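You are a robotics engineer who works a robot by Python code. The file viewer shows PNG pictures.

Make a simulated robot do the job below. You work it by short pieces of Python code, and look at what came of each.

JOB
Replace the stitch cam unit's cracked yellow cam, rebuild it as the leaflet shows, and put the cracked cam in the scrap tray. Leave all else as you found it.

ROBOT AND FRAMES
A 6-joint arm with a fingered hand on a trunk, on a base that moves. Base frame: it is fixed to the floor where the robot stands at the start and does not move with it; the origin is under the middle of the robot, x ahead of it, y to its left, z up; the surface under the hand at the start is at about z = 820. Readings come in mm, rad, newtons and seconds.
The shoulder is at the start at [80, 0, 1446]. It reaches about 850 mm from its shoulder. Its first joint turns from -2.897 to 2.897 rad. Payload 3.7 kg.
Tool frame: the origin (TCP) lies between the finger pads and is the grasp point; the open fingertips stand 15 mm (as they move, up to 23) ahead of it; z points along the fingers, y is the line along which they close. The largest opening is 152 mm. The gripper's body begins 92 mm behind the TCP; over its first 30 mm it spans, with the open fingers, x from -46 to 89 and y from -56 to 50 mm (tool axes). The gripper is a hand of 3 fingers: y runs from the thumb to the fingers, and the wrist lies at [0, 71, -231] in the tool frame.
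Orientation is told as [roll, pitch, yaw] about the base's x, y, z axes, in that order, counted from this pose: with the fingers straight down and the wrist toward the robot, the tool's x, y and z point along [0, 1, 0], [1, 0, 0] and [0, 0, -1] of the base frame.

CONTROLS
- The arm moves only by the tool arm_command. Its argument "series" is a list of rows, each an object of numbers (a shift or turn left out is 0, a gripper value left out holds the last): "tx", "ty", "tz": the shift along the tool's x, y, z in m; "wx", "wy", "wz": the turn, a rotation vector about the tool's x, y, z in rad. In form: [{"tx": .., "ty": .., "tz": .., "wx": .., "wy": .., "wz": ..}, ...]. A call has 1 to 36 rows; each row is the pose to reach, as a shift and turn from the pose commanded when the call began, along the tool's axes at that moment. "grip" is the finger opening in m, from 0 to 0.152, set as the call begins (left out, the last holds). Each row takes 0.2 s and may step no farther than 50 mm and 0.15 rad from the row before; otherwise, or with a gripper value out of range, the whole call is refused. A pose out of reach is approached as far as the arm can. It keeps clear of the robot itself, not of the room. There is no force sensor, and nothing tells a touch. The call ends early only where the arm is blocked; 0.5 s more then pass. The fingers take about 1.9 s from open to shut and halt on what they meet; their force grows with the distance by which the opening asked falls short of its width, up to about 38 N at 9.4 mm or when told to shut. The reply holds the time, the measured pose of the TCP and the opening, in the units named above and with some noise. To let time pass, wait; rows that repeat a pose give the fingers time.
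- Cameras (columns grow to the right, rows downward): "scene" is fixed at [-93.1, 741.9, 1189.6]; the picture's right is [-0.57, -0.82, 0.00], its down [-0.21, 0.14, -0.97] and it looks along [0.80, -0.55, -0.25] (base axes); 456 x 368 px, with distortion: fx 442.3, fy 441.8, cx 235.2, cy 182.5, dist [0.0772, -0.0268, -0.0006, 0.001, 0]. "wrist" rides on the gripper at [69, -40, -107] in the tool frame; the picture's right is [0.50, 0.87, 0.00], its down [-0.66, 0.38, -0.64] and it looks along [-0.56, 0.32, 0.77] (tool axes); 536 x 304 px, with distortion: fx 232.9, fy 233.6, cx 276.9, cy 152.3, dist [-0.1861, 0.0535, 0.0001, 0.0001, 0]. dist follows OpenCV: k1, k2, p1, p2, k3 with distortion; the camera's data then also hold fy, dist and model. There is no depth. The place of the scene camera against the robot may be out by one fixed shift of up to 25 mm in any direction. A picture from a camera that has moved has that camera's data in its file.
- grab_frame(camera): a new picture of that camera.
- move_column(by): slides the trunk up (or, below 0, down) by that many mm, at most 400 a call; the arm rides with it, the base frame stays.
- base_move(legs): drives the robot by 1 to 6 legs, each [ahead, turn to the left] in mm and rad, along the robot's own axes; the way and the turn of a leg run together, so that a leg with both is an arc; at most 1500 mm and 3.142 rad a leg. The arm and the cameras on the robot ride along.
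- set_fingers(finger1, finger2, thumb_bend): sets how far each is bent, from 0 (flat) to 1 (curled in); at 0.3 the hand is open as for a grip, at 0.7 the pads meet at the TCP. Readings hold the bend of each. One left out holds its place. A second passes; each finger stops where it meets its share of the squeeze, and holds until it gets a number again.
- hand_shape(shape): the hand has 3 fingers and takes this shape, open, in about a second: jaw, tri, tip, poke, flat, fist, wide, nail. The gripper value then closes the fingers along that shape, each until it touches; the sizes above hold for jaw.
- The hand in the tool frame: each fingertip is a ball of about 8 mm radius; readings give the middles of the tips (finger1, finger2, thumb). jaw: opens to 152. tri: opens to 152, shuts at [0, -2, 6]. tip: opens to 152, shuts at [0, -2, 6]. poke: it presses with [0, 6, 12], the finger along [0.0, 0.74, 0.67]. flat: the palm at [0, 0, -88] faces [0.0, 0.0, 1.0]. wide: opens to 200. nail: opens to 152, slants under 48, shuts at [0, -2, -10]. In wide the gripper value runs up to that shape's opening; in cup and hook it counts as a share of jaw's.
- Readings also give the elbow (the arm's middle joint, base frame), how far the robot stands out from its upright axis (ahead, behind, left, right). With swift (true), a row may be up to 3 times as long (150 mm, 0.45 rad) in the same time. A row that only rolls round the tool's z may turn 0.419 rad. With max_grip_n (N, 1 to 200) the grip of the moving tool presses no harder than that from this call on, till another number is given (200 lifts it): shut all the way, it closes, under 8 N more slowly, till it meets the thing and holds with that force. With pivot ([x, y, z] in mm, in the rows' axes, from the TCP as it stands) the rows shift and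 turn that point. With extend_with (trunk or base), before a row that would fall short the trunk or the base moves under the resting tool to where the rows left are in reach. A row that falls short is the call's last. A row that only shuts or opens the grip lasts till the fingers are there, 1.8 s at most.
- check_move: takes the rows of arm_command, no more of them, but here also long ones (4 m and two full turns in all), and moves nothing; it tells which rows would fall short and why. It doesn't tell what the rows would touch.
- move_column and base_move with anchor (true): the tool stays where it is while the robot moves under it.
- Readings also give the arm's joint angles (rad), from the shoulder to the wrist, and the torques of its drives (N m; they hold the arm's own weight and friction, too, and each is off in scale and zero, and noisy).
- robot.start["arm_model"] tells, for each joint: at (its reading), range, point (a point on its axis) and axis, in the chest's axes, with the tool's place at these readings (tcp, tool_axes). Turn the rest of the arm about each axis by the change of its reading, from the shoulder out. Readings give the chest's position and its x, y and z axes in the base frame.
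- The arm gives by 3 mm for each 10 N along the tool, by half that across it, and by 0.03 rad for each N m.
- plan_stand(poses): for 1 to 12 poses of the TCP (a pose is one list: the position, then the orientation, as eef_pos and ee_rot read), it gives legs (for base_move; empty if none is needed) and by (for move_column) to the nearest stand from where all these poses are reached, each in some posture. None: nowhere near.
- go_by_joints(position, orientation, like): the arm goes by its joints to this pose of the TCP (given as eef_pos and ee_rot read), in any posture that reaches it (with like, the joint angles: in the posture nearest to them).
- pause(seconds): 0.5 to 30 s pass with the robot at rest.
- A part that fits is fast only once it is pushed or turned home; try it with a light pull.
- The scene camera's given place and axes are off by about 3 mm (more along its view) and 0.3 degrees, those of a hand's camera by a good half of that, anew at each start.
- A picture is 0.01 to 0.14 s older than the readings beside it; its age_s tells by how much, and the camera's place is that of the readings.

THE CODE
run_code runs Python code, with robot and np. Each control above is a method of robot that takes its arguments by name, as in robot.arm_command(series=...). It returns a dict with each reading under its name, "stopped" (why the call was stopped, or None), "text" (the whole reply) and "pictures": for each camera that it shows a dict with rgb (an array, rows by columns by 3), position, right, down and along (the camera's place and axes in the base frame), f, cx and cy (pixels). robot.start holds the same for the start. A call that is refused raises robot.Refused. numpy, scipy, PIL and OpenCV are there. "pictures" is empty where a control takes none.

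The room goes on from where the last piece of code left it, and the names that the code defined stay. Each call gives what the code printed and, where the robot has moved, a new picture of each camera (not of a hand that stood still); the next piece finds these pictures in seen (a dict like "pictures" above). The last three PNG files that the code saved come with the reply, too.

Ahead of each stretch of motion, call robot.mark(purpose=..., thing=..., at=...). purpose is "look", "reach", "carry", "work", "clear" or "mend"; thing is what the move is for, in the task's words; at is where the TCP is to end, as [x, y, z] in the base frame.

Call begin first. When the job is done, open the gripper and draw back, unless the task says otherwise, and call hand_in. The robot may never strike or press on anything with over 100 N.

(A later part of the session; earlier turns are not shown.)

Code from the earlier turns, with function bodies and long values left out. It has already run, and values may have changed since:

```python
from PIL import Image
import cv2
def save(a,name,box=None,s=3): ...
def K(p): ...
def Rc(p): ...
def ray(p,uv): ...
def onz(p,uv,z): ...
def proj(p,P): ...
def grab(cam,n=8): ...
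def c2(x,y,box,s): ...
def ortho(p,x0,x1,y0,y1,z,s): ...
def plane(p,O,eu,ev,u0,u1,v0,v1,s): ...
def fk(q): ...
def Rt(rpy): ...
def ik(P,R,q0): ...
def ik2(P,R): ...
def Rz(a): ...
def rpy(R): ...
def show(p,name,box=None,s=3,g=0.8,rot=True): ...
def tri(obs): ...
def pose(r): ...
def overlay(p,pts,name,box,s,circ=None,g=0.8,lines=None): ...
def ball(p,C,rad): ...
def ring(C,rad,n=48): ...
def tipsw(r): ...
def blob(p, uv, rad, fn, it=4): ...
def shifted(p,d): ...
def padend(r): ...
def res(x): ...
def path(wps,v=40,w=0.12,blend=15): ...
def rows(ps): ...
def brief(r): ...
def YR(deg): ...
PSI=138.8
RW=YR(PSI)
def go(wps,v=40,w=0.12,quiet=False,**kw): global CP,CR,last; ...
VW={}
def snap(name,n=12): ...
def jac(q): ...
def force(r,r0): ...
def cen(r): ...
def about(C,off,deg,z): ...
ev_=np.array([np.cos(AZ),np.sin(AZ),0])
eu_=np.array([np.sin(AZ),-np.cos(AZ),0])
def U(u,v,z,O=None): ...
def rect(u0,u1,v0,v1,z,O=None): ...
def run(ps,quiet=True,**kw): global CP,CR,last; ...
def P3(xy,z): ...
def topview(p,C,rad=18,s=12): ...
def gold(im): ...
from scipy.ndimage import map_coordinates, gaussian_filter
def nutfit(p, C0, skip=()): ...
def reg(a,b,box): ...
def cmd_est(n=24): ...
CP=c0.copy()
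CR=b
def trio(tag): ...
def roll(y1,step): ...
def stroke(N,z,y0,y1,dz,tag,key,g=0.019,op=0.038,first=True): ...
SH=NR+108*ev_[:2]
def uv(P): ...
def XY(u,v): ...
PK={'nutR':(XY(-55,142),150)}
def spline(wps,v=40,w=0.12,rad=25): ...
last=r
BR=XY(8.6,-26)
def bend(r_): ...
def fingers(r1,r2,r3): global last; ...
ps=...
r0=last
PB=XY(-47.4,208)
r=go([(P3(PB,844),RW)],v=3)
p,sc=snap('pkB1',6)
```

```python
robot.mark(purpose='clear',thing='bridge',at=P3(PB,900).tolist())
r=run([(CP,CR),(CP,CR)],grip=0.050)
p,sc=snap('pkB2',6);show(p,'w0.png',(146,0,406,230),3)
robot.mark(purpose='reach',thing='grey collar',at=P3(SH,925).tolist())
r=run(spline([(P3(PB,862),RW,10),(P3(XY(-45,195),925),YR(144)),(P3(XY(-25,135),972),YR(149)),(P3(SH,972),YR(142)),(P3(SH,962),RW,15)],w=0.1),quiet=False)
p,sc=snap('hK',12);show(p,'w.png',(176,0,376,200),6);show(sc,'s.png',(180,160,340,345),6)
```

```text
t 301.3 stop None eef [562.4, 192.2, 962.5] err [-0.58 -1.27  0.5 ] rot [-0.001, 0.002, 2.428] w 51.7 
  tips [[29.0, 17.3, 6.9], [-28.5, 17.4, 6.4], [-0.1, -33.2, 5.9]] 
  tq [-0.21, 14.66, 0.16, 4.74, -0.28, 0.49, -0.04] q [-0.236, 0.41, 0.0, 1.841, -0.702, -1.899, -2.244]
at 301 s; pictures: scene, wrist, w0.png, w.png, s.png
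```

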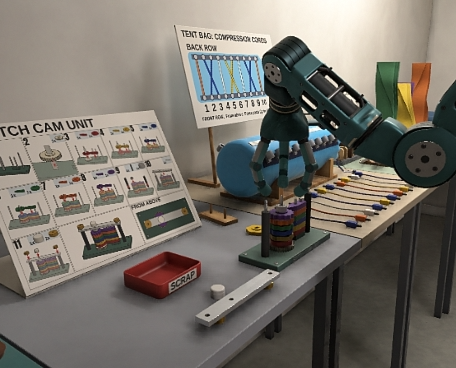

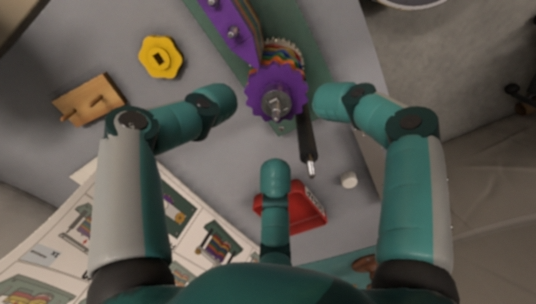

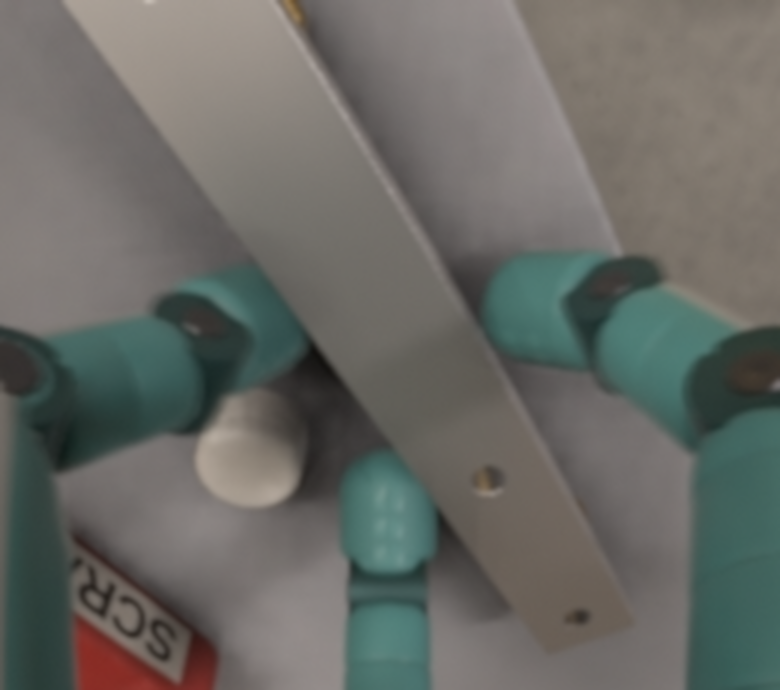

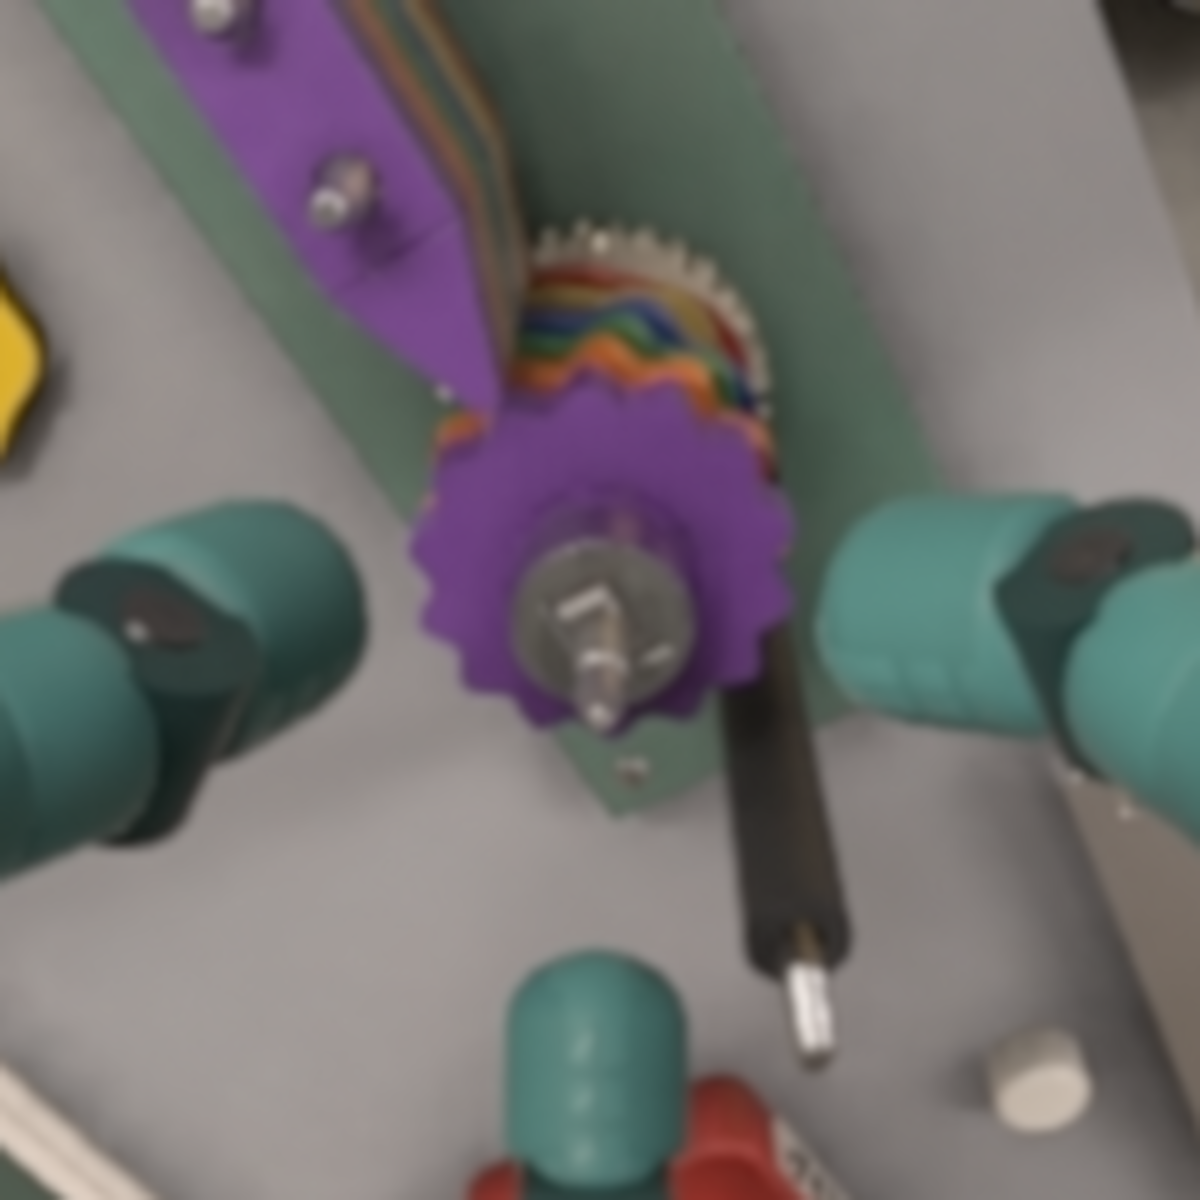

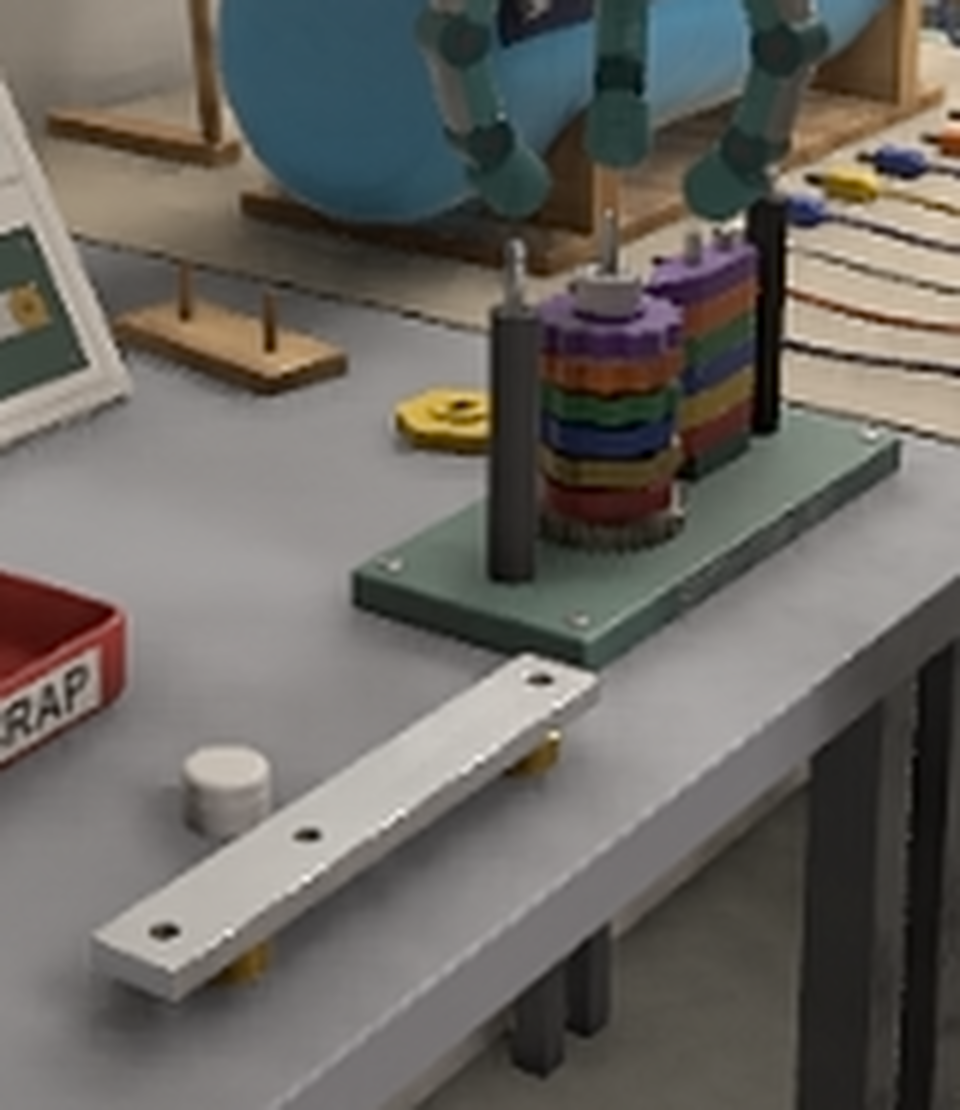

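```python
p,sc=snap('hK',24)
def Uv(u,v,z): return P3(XY(u,v),z)
def topuv(p,z,u0,u1,v0,v1,s=10):
    us=np.arange(u1,u0,-1/s);vs=np.arange(v1,v0,-1/s);Uu,Vv=np.meshgrid(us,vs,indexing='ij')
    P=np.r_[SH,z]+Uu.reshape(-1,1)*eu_+Vv.reshape(-1,1)*ev_
    q=proj(p,P).reshape(Uu.shape+(2,)).astype(np.float32)
    return cv2.remap(p['rgb'].astype(np.float32),q[...,0],q[...,1],cv2.INTER_CUBIC)
# colour profile down the front of the stack in the scene camera
d=(sc['position']-P3(SH,0))[:2];d/=np.linalg.norm(d)
zs=np.arange(825,945,1.0)
for z in zs:
    rad=24 if z<909 else (11.5 if z<921 else 0)
    q=proj(sc,np.r_[SH+d*rad,z])[0];c=[map_coordinates(sc['rgb'][...,k],[[q[1]],[q[0]]],order=1)[0] for k in range(3)]
    print(int(z),np.round(c).astype(int).tolist(),end=' | ')
a=np.clip(topuv(p,907,-40,40,-100,35,10)*1.4,0,255).astype(np.uint8).copy()
for k in range(0,1350,100): cv2.line(a,(k+50,0),(k+50,800),(255,255,255),1)
for k in range(0,800,100): cv2.line(a,(0,k),(1350,k),(255,255,255),1)
Image.fromarray(a).save('t.png')
```

```text
825 [55, 64, 56] | 826 [53, 63, 54] | 827 [52, 61, 53] | 828 [52, 60, 52] | 829 [51, 58, 50] | 830 [44, 50, 43] | 831 [38, 43, 36] | 832 [32, 36, 29] | 833 [27, 28, 22] | 834 [27, 28, 21] | 835 [29, 28, 22] | 836 [31, 29, 23] | 837 [33, 31, 25] | 838 [35, 31, 26] | 839 [37, 31, 26] | 840 [33, 26, 21] | 841 [26, 16, 12] | 842 [23, 11, 7] | 843 [25, 9, 6] | 844 [28, 10, 7] | 845 [34, 13, 10] | 846 [39, 15, 13] | 847 [41, 16, 14] | 848 [43, 16, 15] | 849 [44, 17, 15] | 850 [44, 17, 15] | 851 [40, 15, 12] | 852 [35, 12, 8] | 853 [28, 8, 4] | 854 [21, 4, 0] | 855 [36, 21, 10] | 856 [51, 38, 20] | 857 [52, 40, 20] | 858 [52, 40, 18] | 859 [51, 40, 17] | 860 [51, 40, 17] | 861 [50, 40, 20] | 862 [50, 41, 25] | 863 [37, 30, 19] | 864 [18, 14, 10] | 865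 [14, 12, 14] | 866 [17, 18, 27] | 867 [18, 20, 34] | 868 [17, 20, 37] | 869 [16, 20, 38] | 870 [16, 20, 38] | 871 [16, 20, 38] | 872 [16, 20, 36] | 873 [13, 18, 29] | 874 [5, 10, 17] | 875 [4, 10, 12] | 876 [14, 24, 20] | 877 [21, 34, 25] | 878 [20, 35, 23] | 879 [19, 35, 21] | 880 [19, 35, 19] | 881 [19, 35, 19] | 882 [22, 35, 20] | 883 [24, 33, 19] | 884 [18, 20, 9] | 885 [15, 9, 0] | 886 [31, 16, 4] | 887 [47, 23, 8] | 888 [63, 32, 15] | 889 [79, 41, 22] | 890 [80, 39, 19] | 891 [81, 37, 15] | 892 [79, 37, 16] | 893 [78, 36, 16] | 894 [75, 36, 19] | 895 [71, 36, 23] | 896 [68, 37, 29] | 897 [64, 39, 36] | 898 [55, 32, 36] | 899 [45, 25, 35] | 900 [39, 20, 35] | 901 [33, 16, 35] | 902 [33, 15, 37] | 903 [33, 16, 39] | 904 [34, 16, 41] | 905 [34, 17, 42] | 906 [44, 27, 52] | 907 [56, 39, 64] | 908 [60, 44, 68] | 909 [49, 39, 49] | 910 [58, 48, 55] | 911 [65, 56, 61] | 912 [68, 59, 62] | 913 [70, 61, 62] | 914 [70, 61, 61] | 915 [69, 60, 60] | 916 [68, 59, 58] | 917 [66, 58, 57] | 918 [69, 61, 59] | 919 [73, 65, 63] | 920 [93, 85, 82] | 921 [50, 44, 38] | 922 [43, 37, 31] | 923 [51, 44, 37] | 924 [58, 51, 43] | 925 [62, 55, 46] | 926 [66, 58, 49] | 927 [67, 59, 50] | 928 [69, 61, 51] | 929 [72, 63, 53] | 930 [75, 65, 55] | 931 [77, 66, 56] | 932 [78, 67, 56] | 933 [80, 68, 56] | 934 [81, 69, 56] | 935 [82, 69, 55] | 936 [83, 69, 54] | 937 [85, 69, 53] | 938 [87, 69, 52] | 939 [100, 79, 60] | 940 [115, 92, 71] | 941 [111, 84, 61] | 942 [100, 71, 46] | 943 [98, 67, 41] | 944 [99, 67, 40] |
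at 301 s; pictures: t.png
```

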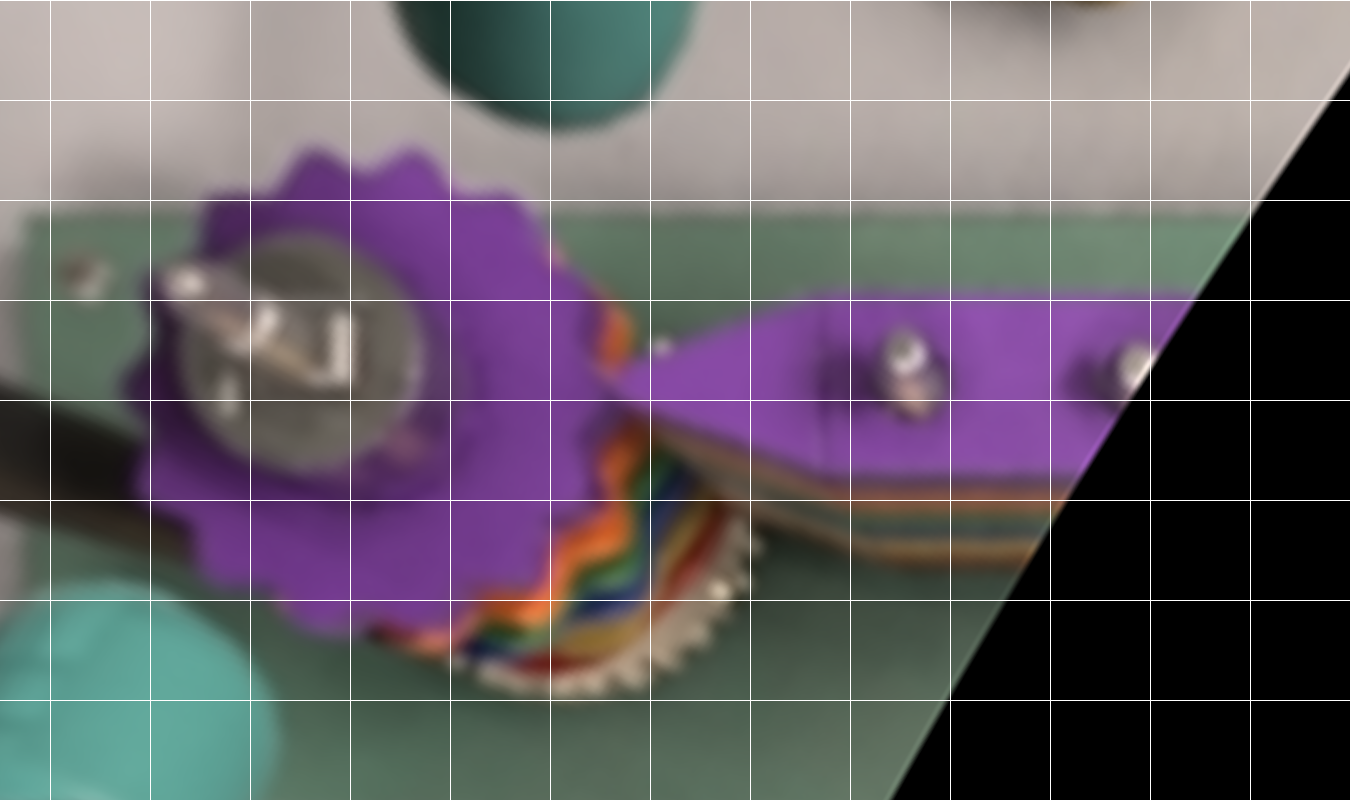

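```python
r=go([(P3(SH,938),RW,12),(P3(SH,927),RW,5)],grip=0.036,max_grip_n=200)
p,sc=snap('aK',6)
r0=run([(CP,CR)],grip=0.018,quiet=False);print(cen(r0))
p,sc=snap('gK',8)
robot.mark(purpose='carry',thing='grey collar',at=P3(XY(15,320),835).tolist())
r=go([(P3(SH,932),RW)],v=2);print(force(r,r0))
p,sc=snap('pK',8)
save(np.hstack([VW[k]['w']['rgb'][80:190,221:331] for k in('aK','gK','pK')])*1.4,'w1.png',None,4.5)
save(np.hstack([VW[k]['s']['rgb'][175:235,252:312] for k in('aK','gK','pK')])*1.5,'s.png',None,8)
```

```text
t 302.7 stop None eef [563.0, 193.0, 925.1] err [ 0.02 -0.47 -1.9 ] rot [0.0, 0.002, 2.428] w 35.9 
  tips [[21.1, 12.1, 5.6], [-21.2, 12.7, 5.8], [0.1, -24.8, 5.4]] 
  tq [-0.66, 14.69, 0.73, 5.71, -0.28, 0.39, -0.12] q [-0.236, 0.361, 0.0, 1.77, -0.679, -1.806, -2.164]
t 304.0 stop None eef [562.2, 193.7, 926.0] err [-0.78  0.23 -1.  ] rot [0.0, 0.002, 2.428] w 25.2 
  tips [[14.2, 8.0, 3.6], [-14.9, 9.5, 4.5], [-0.1, -14.6, 2.6]] 
  tq [0.78, 15.2, 0.25, 5.63, -0.51, 0.49, -0.13] q [-0.236, 0.361, 0.0, 1.768, -0.679, -1.806, -2.164]
(array([-0.79,  1.59]), np.float64(16.18989621598827))
t 304.9 stop None eef [561.0, 193.2, 930.2] err [-1.98 -0.27 -1.8 ] rot [0.0, 0.004, 2.426] w 24.6 
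  tips [[14.2, 8.0, 3.6], [-14.9, 9.5, 4.5], [-0.1, -14.6, 2.6]] 
  tq [0.04, 15.29, 0.32, 5.13, -0.35, 0.29, -0.15] q [-0.237, 0.367, 0.0, 1.778, -0.684, -1.819, -2.173]
[-0.98  0.64 -0.15]
at 305 s; pictures: scene, wrist, w1.png, s.png
```

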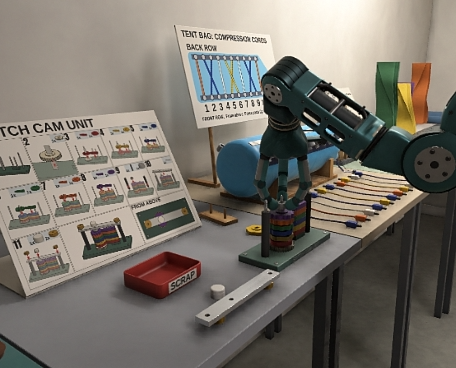

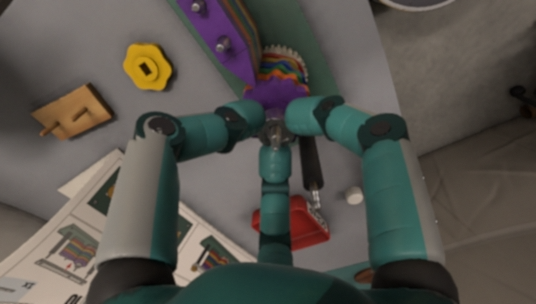

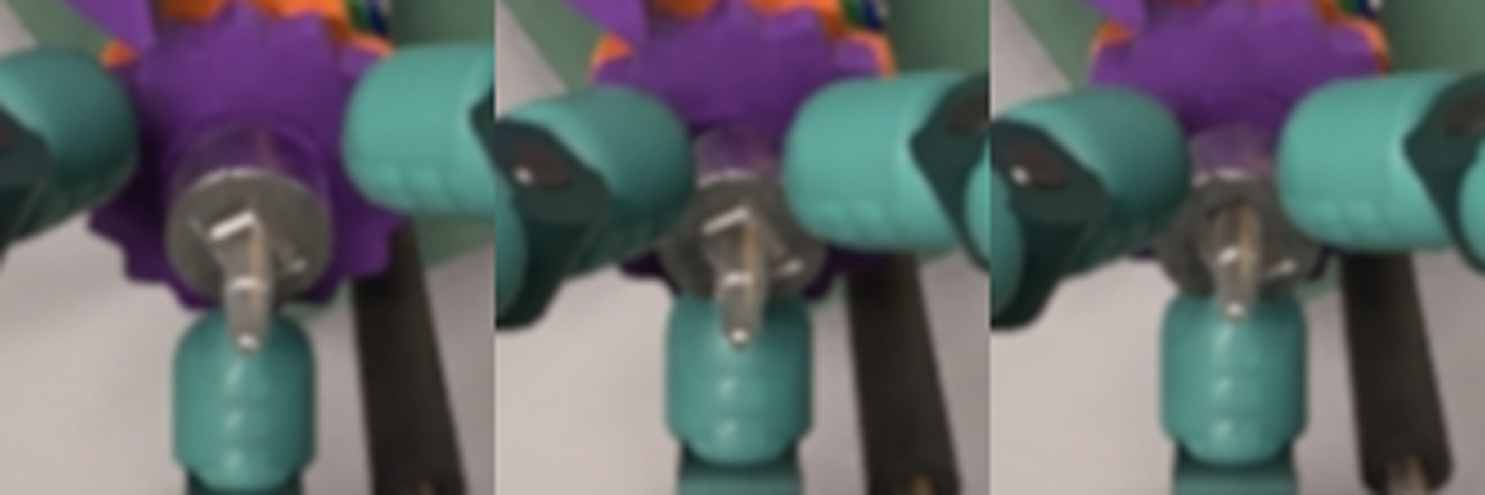

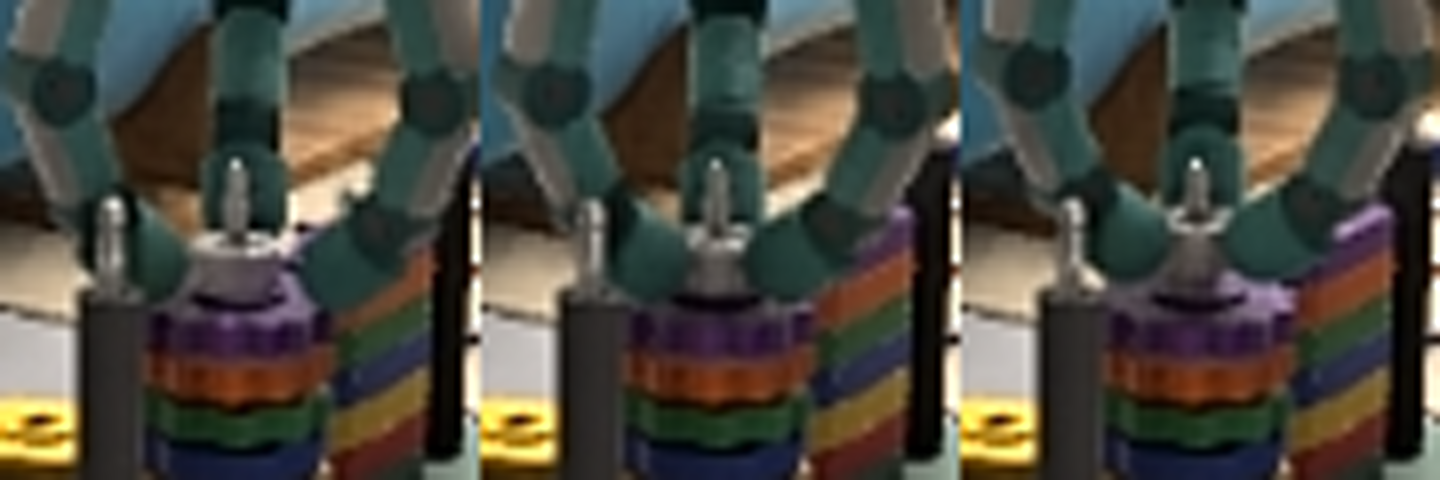

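```python
ST=XY(114,25)
robot.mark(purpose='carry',thing='grey collar',at=P3(ST,835).tolist())
r=go([(P3(SH,942),RW)],v=4,quiet=True);snap('mK',6)
r=go([(P3(SH,965),RW)],v=6);p,sc=snap('upK',12);show(p,'w0.png',(216,50,336,170),8);show(sc,'s0.png',(250,160,330,240),12)
r=run(spline([(P3(XY(85,18),969),RW),(P3(ST,920),RW),(P3(ST,848),RW,30),(P3(ST,836),RW,5)]),quiet=False)
p,sc=snap('pkK',8);show(sc,'s.png',(190,200,280,280),10)
```

```text
t 307.1 stop None eef [563.4, 193.7, 962.4] err [ 0.42  0.23 -2.6 ] rot [-0.001, 0.004, 2.428] w 24.7 
  tips [[14.2, 8.0, 3.6], [-14.9, 9.5, 4.5], [-0.1, -14.6, 2.6]] 
  tq [-0.08, 15.88, 0.15, 4.75, -0.2, 0.38, -0.12] q [-0.237, 0.412, 0.0, 1.843, -0.703, -1.902, -2.246]
t 309.4 stop None eef [663.2, 253.9, 834.9] err [ 0.3   0.11 -1.1 ] rot [0.0, 0.004, 2.428] w 25.2 
  tips [[12.9, 8.0, 3.8], [-14.9, 9.5, 4.5], [-0.1, -14.6, 2.6]] 
  tq [-0.59, 20.45, 0.25, 6.37, -0.34, -0.01, -0.12] q [-0.237, 0.733, 0.0, 0.749, -0.689, -1.297, -1.756]
at 309 s; pictures: scene, wrist, w0.png, s0.png, s.png
```

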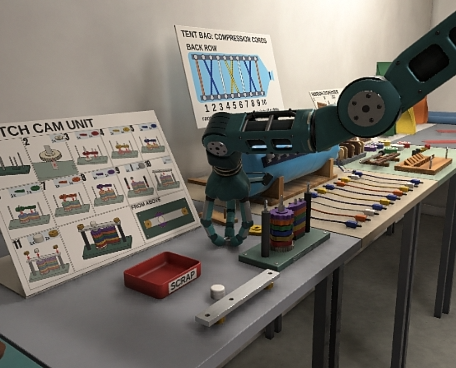

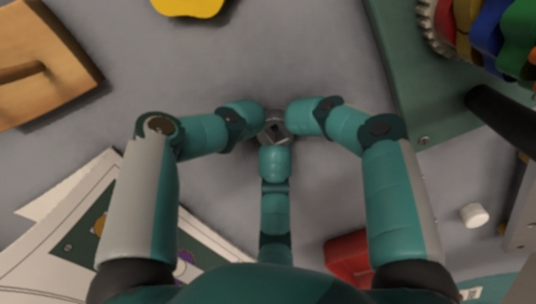

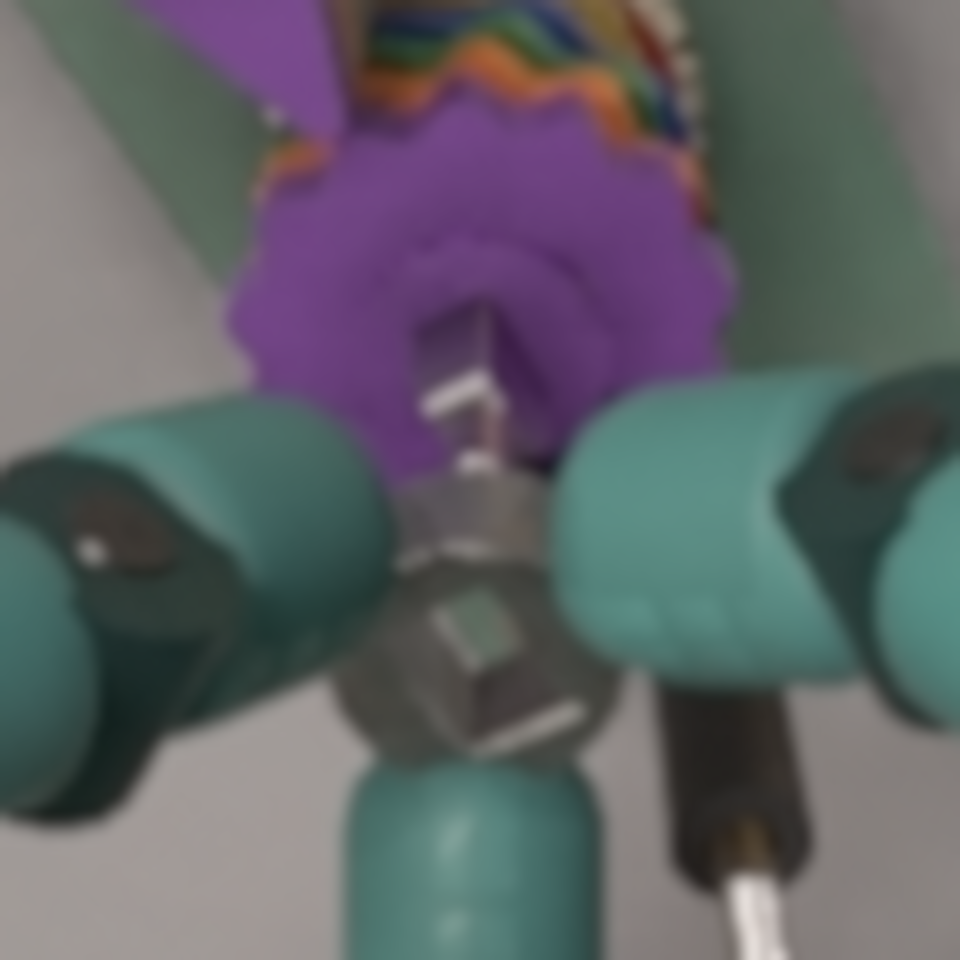

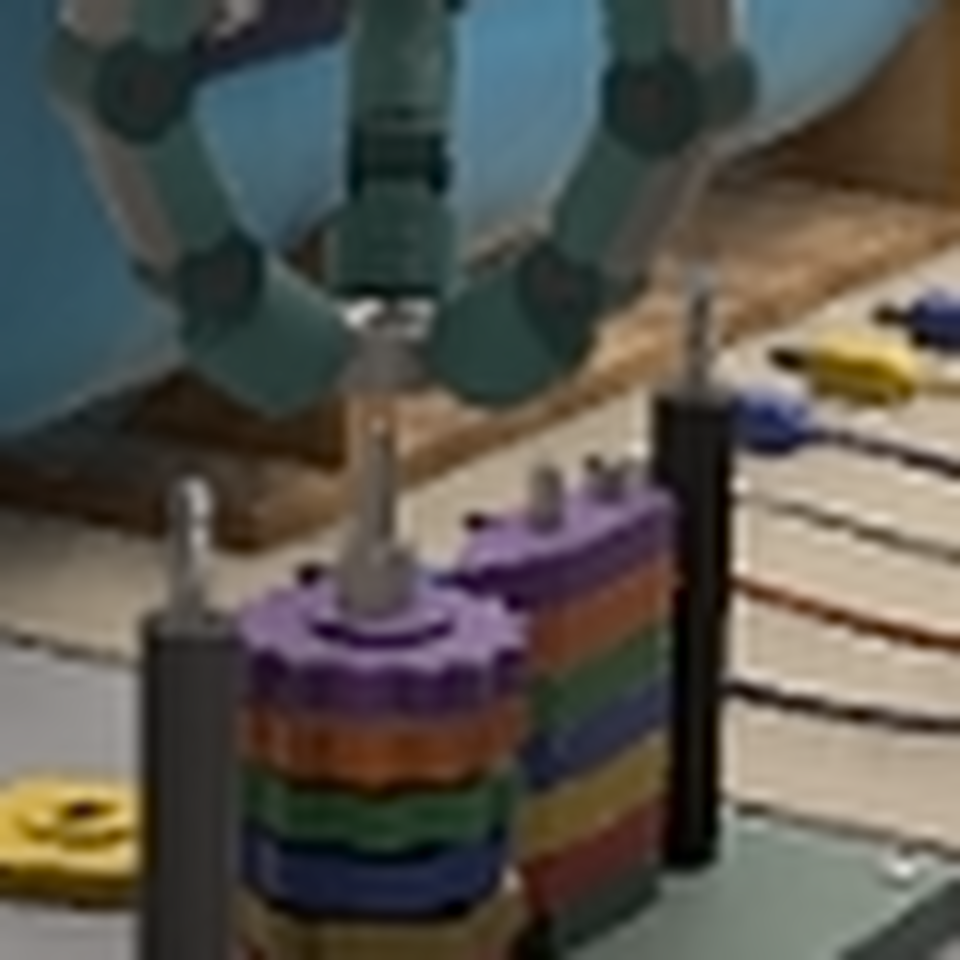

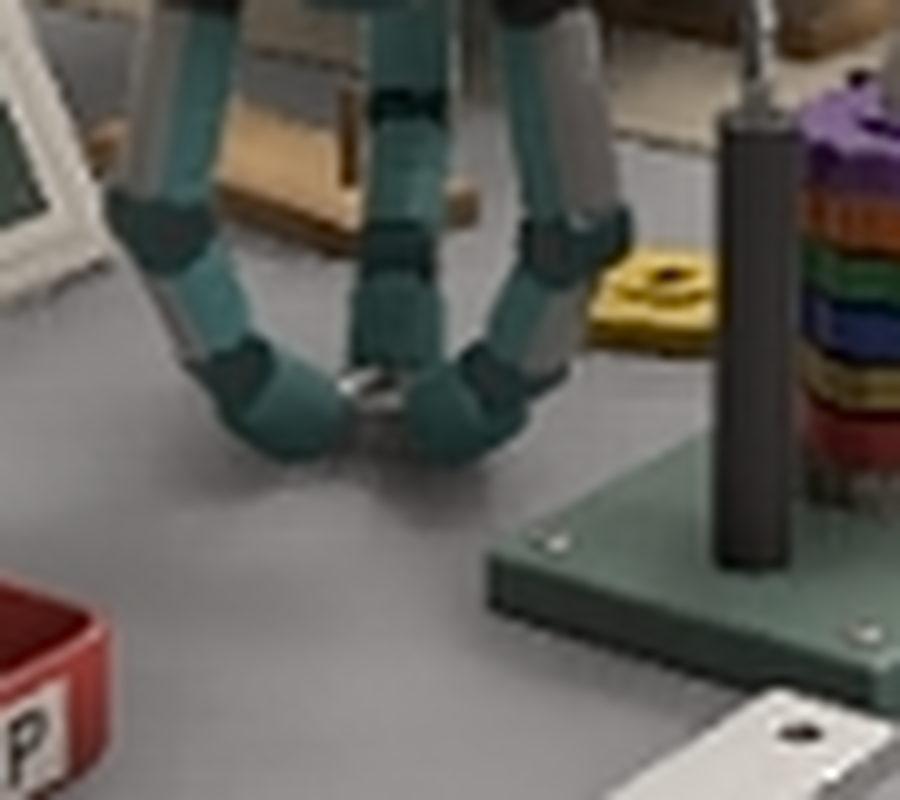

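```python
r=run([(P3(ST,835),RW)],quiet=False)
robot.mark(purpose='clear',thing='grey collar',at=P3(ST,880).tolist())
r=run([(CP,CR),(P3(ST,836),RW)],grip=0.034)
r=run(spline([(P3(ST,850),RW,8),(P3(ST,880),RW,20)]))
p,sc=snap('pkK2',8);show(p,'w0.png',(216,40,336,160),7)
robot.mark(purpose='reach',thing='purple cam',at=P3(SH,912).tolist())
PC=141.5;RC=YR(PC)
r=run(spline([(P3(XY(105,22),935),RW),(P3(XY(80,15),968),RC),(P3(SH,968),RC,25),(P3(SH,945),RC,20)]),grip=0.064,quiet=False)
p,sc=snap('hP',12);show(p,'w.png',(176,20,376,200),6);show(sc,'s.png',(210,160,330,280),8)
```

```text
t 310.1 stop None eef [663.5, 254.2, 834.3] err [ 0.6   0.41 -0.7 ] rot [-0.001, 0.002, 2.428] w 24.6 
  tips [[12.9, 8.0, 3.8], [-14.9, 9.5, 4.5], [-0.1, -16.1, 4.1]] 
  tq [0.23, 19.12, 0.25, 5.89, -0.24, -0.14, -0.13] q [-0.237, 0.73, 0.0, 0.752, -0.688, -1.297, -1.758]
t 314.9 stop None eef [561.3, 194.4, 944.0] err [-1.68  0.93 -1.  ] rot [0.0, 0.0, 2.465] w 65.0 
  tips [[35.0, 19.9, 5.8], [-34.9, 20.3, 5.9], [0.3, -40.5, 6.0]] 
  tq [-0.75, 14.86, 0.29, 5.24, -0.3, 0.37, -0.08] q [-0.234, 0.379, 0.0, 1.817, -0.674, -1.841, -2.234]
at 315 s; pictures: scene, wrist, w0.png, w.png, s.png
```

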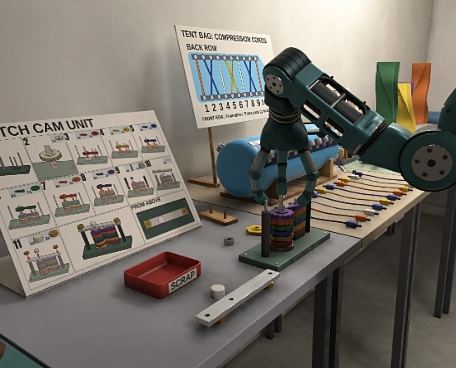

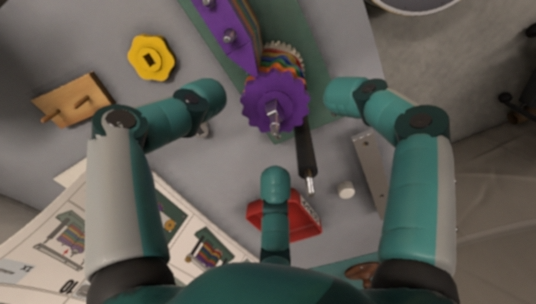

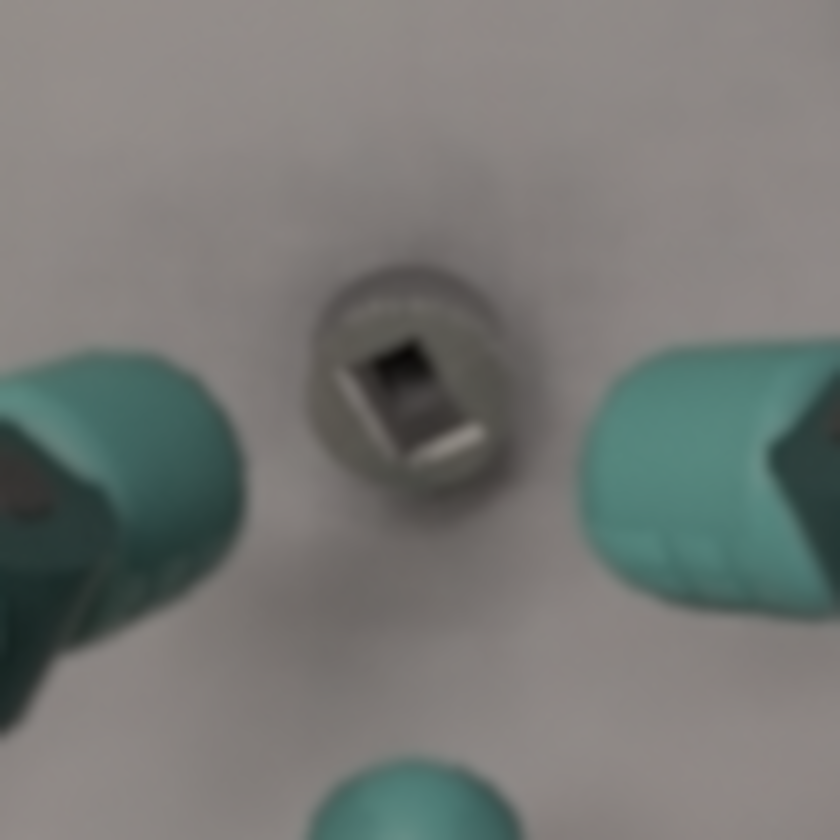

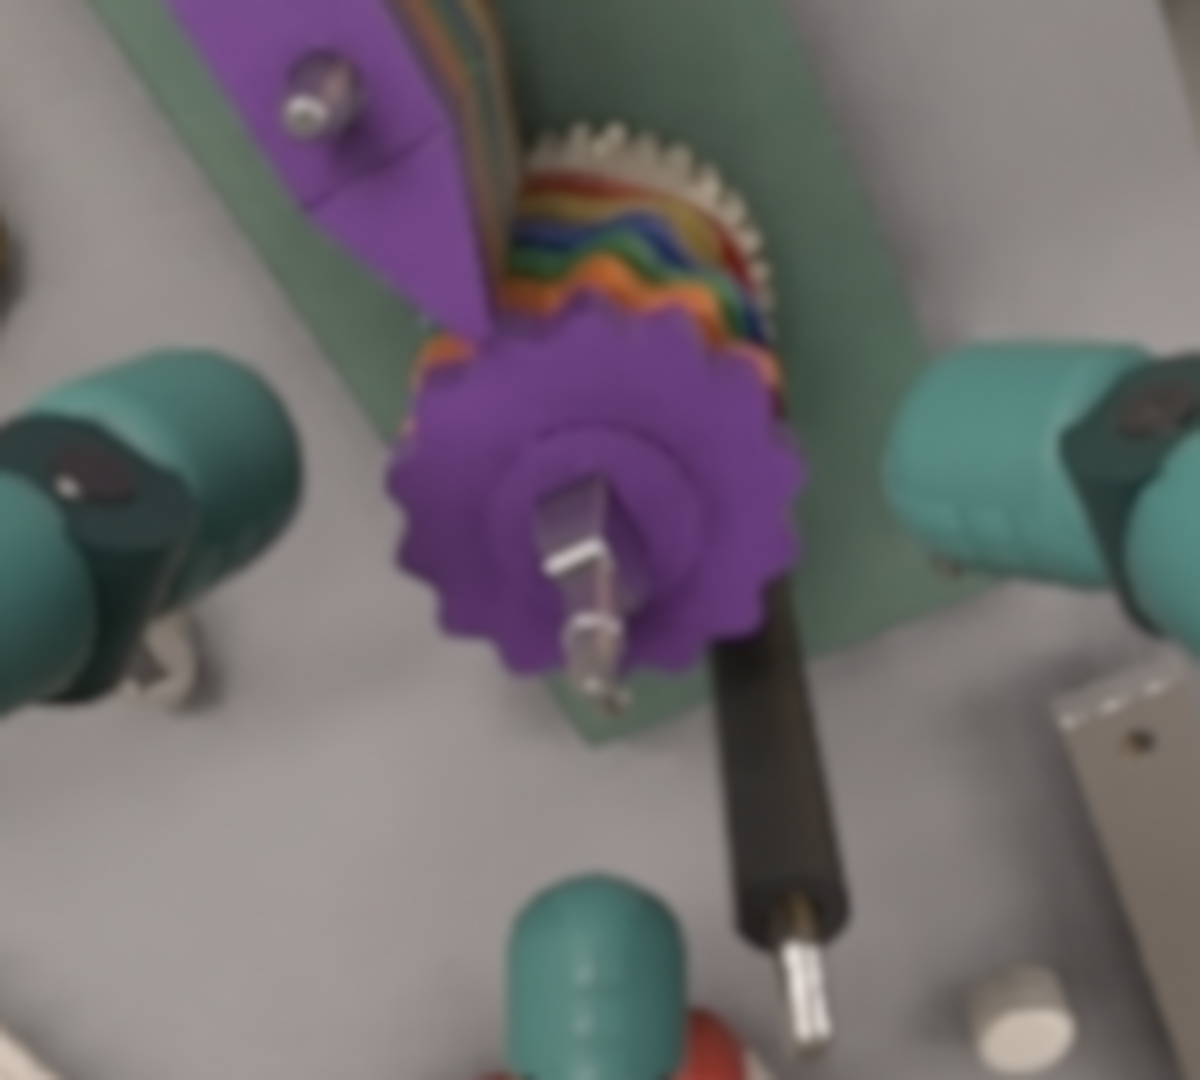

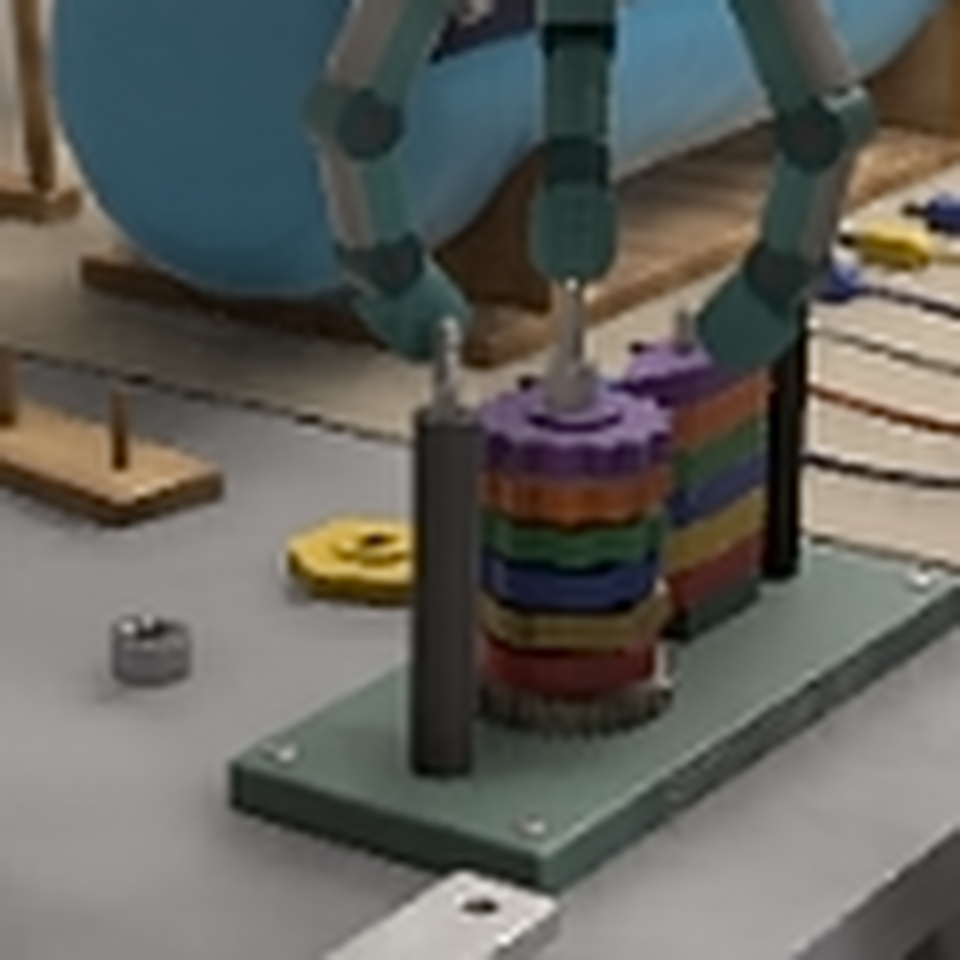

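```python
r=go([(P3(SH,922),RC,10),(P3(SH,912.5),RC,5)],max_grip_n=20);ra_=r
p,sc=snap('aP',8)
r=fingers(27,27,27);print(cen(r))
p,sc=snap('gP',8)
save(np.hstack([VW[k]['w']['rgb'][70:200,206:346] for k in('aP','gP')])*1.4,'w1.png',None,5.5)
save(np.hstack([VW[k]['s']['rgb'][180:245,247:317] for k in('aP','gP')])*1.5,'s.png',None,11)
```

```text
t 316.2 stop None eef [562.0, 193.0, 911.1] err [-0.98 -0.47 -1.4 ] rot [0.002, 0.0, 2.473] w 65.0 
  tips [[35.0, 19.9, 5.8], [-34.9, 20.3, 5.9], [0.3, -40.5, 6.0]] 
  tq [-0.2, 14.5, 0.54, 5.86, -0.25, 0.45, 0.03] q [-0.232, 0.339, 0.0, 1.744, -0.653, -1.747, -2.171]
fingers [0.58, 0.57, 0.6] r [30.14 32.51 28.01] z [7.5 8.3 7.1] err [-0.88  0.03 -1.8 ] tq [-0.33, 13.46, 0.31, 4.99, -0.06, 0.14, -0.11] None
(array([-1.37,  2.21]), np.float64(30.21892560180653))
at 317 s; pictures: scene, wrist, w1.png, s.png
```

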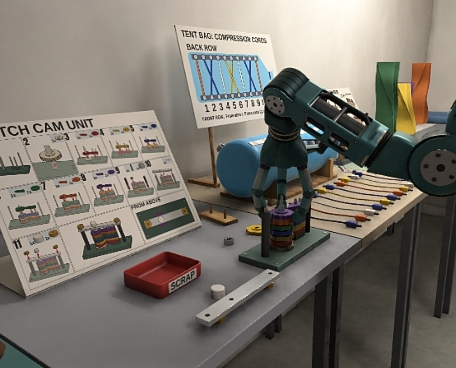

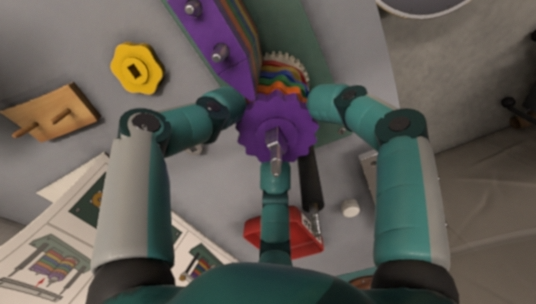

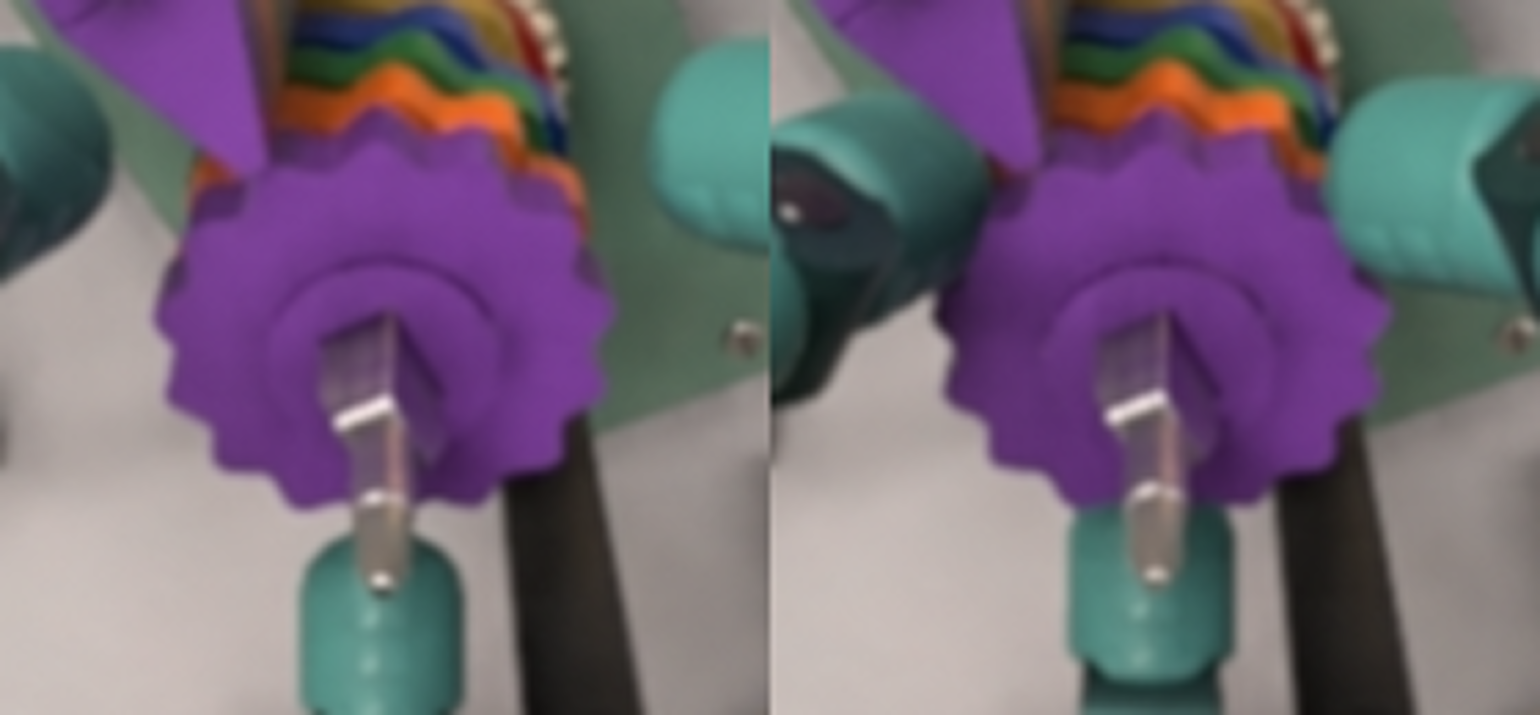

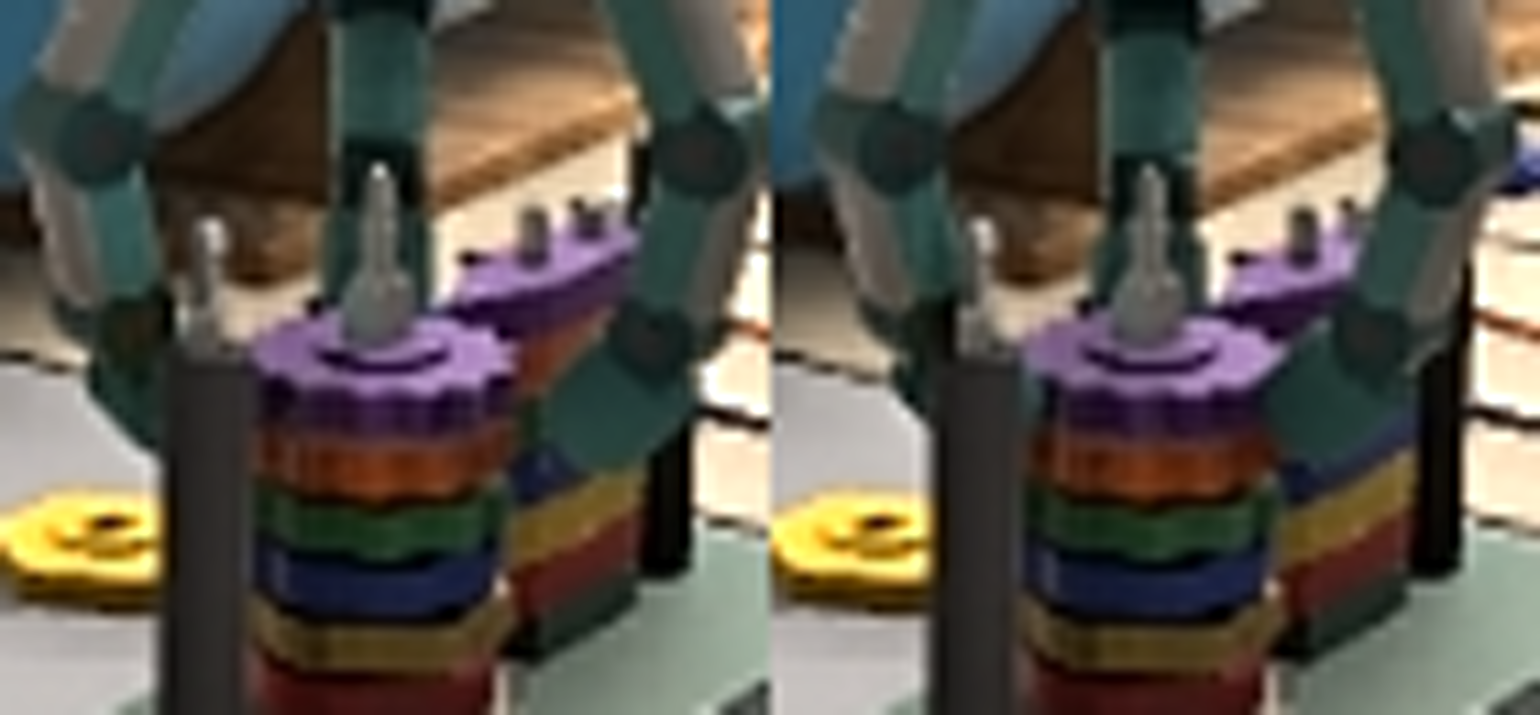

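```python
rg=last
robot.mark(purpose='carry',thing='purple cam',at=P3(ST,843).tolist())
r=go([(P3(SH,919.5),RC)],v=2.5);print(force(r,rg))
p,sc=snap('pP',8)
save(np.hstack([VW[k]['w']['rgb'][70:200,206:346] for k in('gP','pP')])*1.4,'w1.png',None,5.5)
save(np.hstack([VW[k]['s']['rgb'][180:245,247:317] for k in('gP','pP')])*1.5,'s.png',None,11)
```

```text
t 318.4 stop None eef [561.8, 194.4, 917.3] err [-1.18  0.93 -2.2 ] rot [0.002, 0.0, 2.471] w 35.0 
  tips [[26.2, 14.9, 7.5], [-28.3, 16.0, 8.3], [-0.3, -28.4, 6.3]] 
  tq [-0.31, 15.21, 0.54, 6.02, -0.2, 0.22, -0.08] q [-0.23, 0.347, 0.0, 1.761, -0.656, -1.768, -2.187]
[-0.27  0.34  4.02]
at 318 s; pictures: scene, wrist, w1.png, s.png
```

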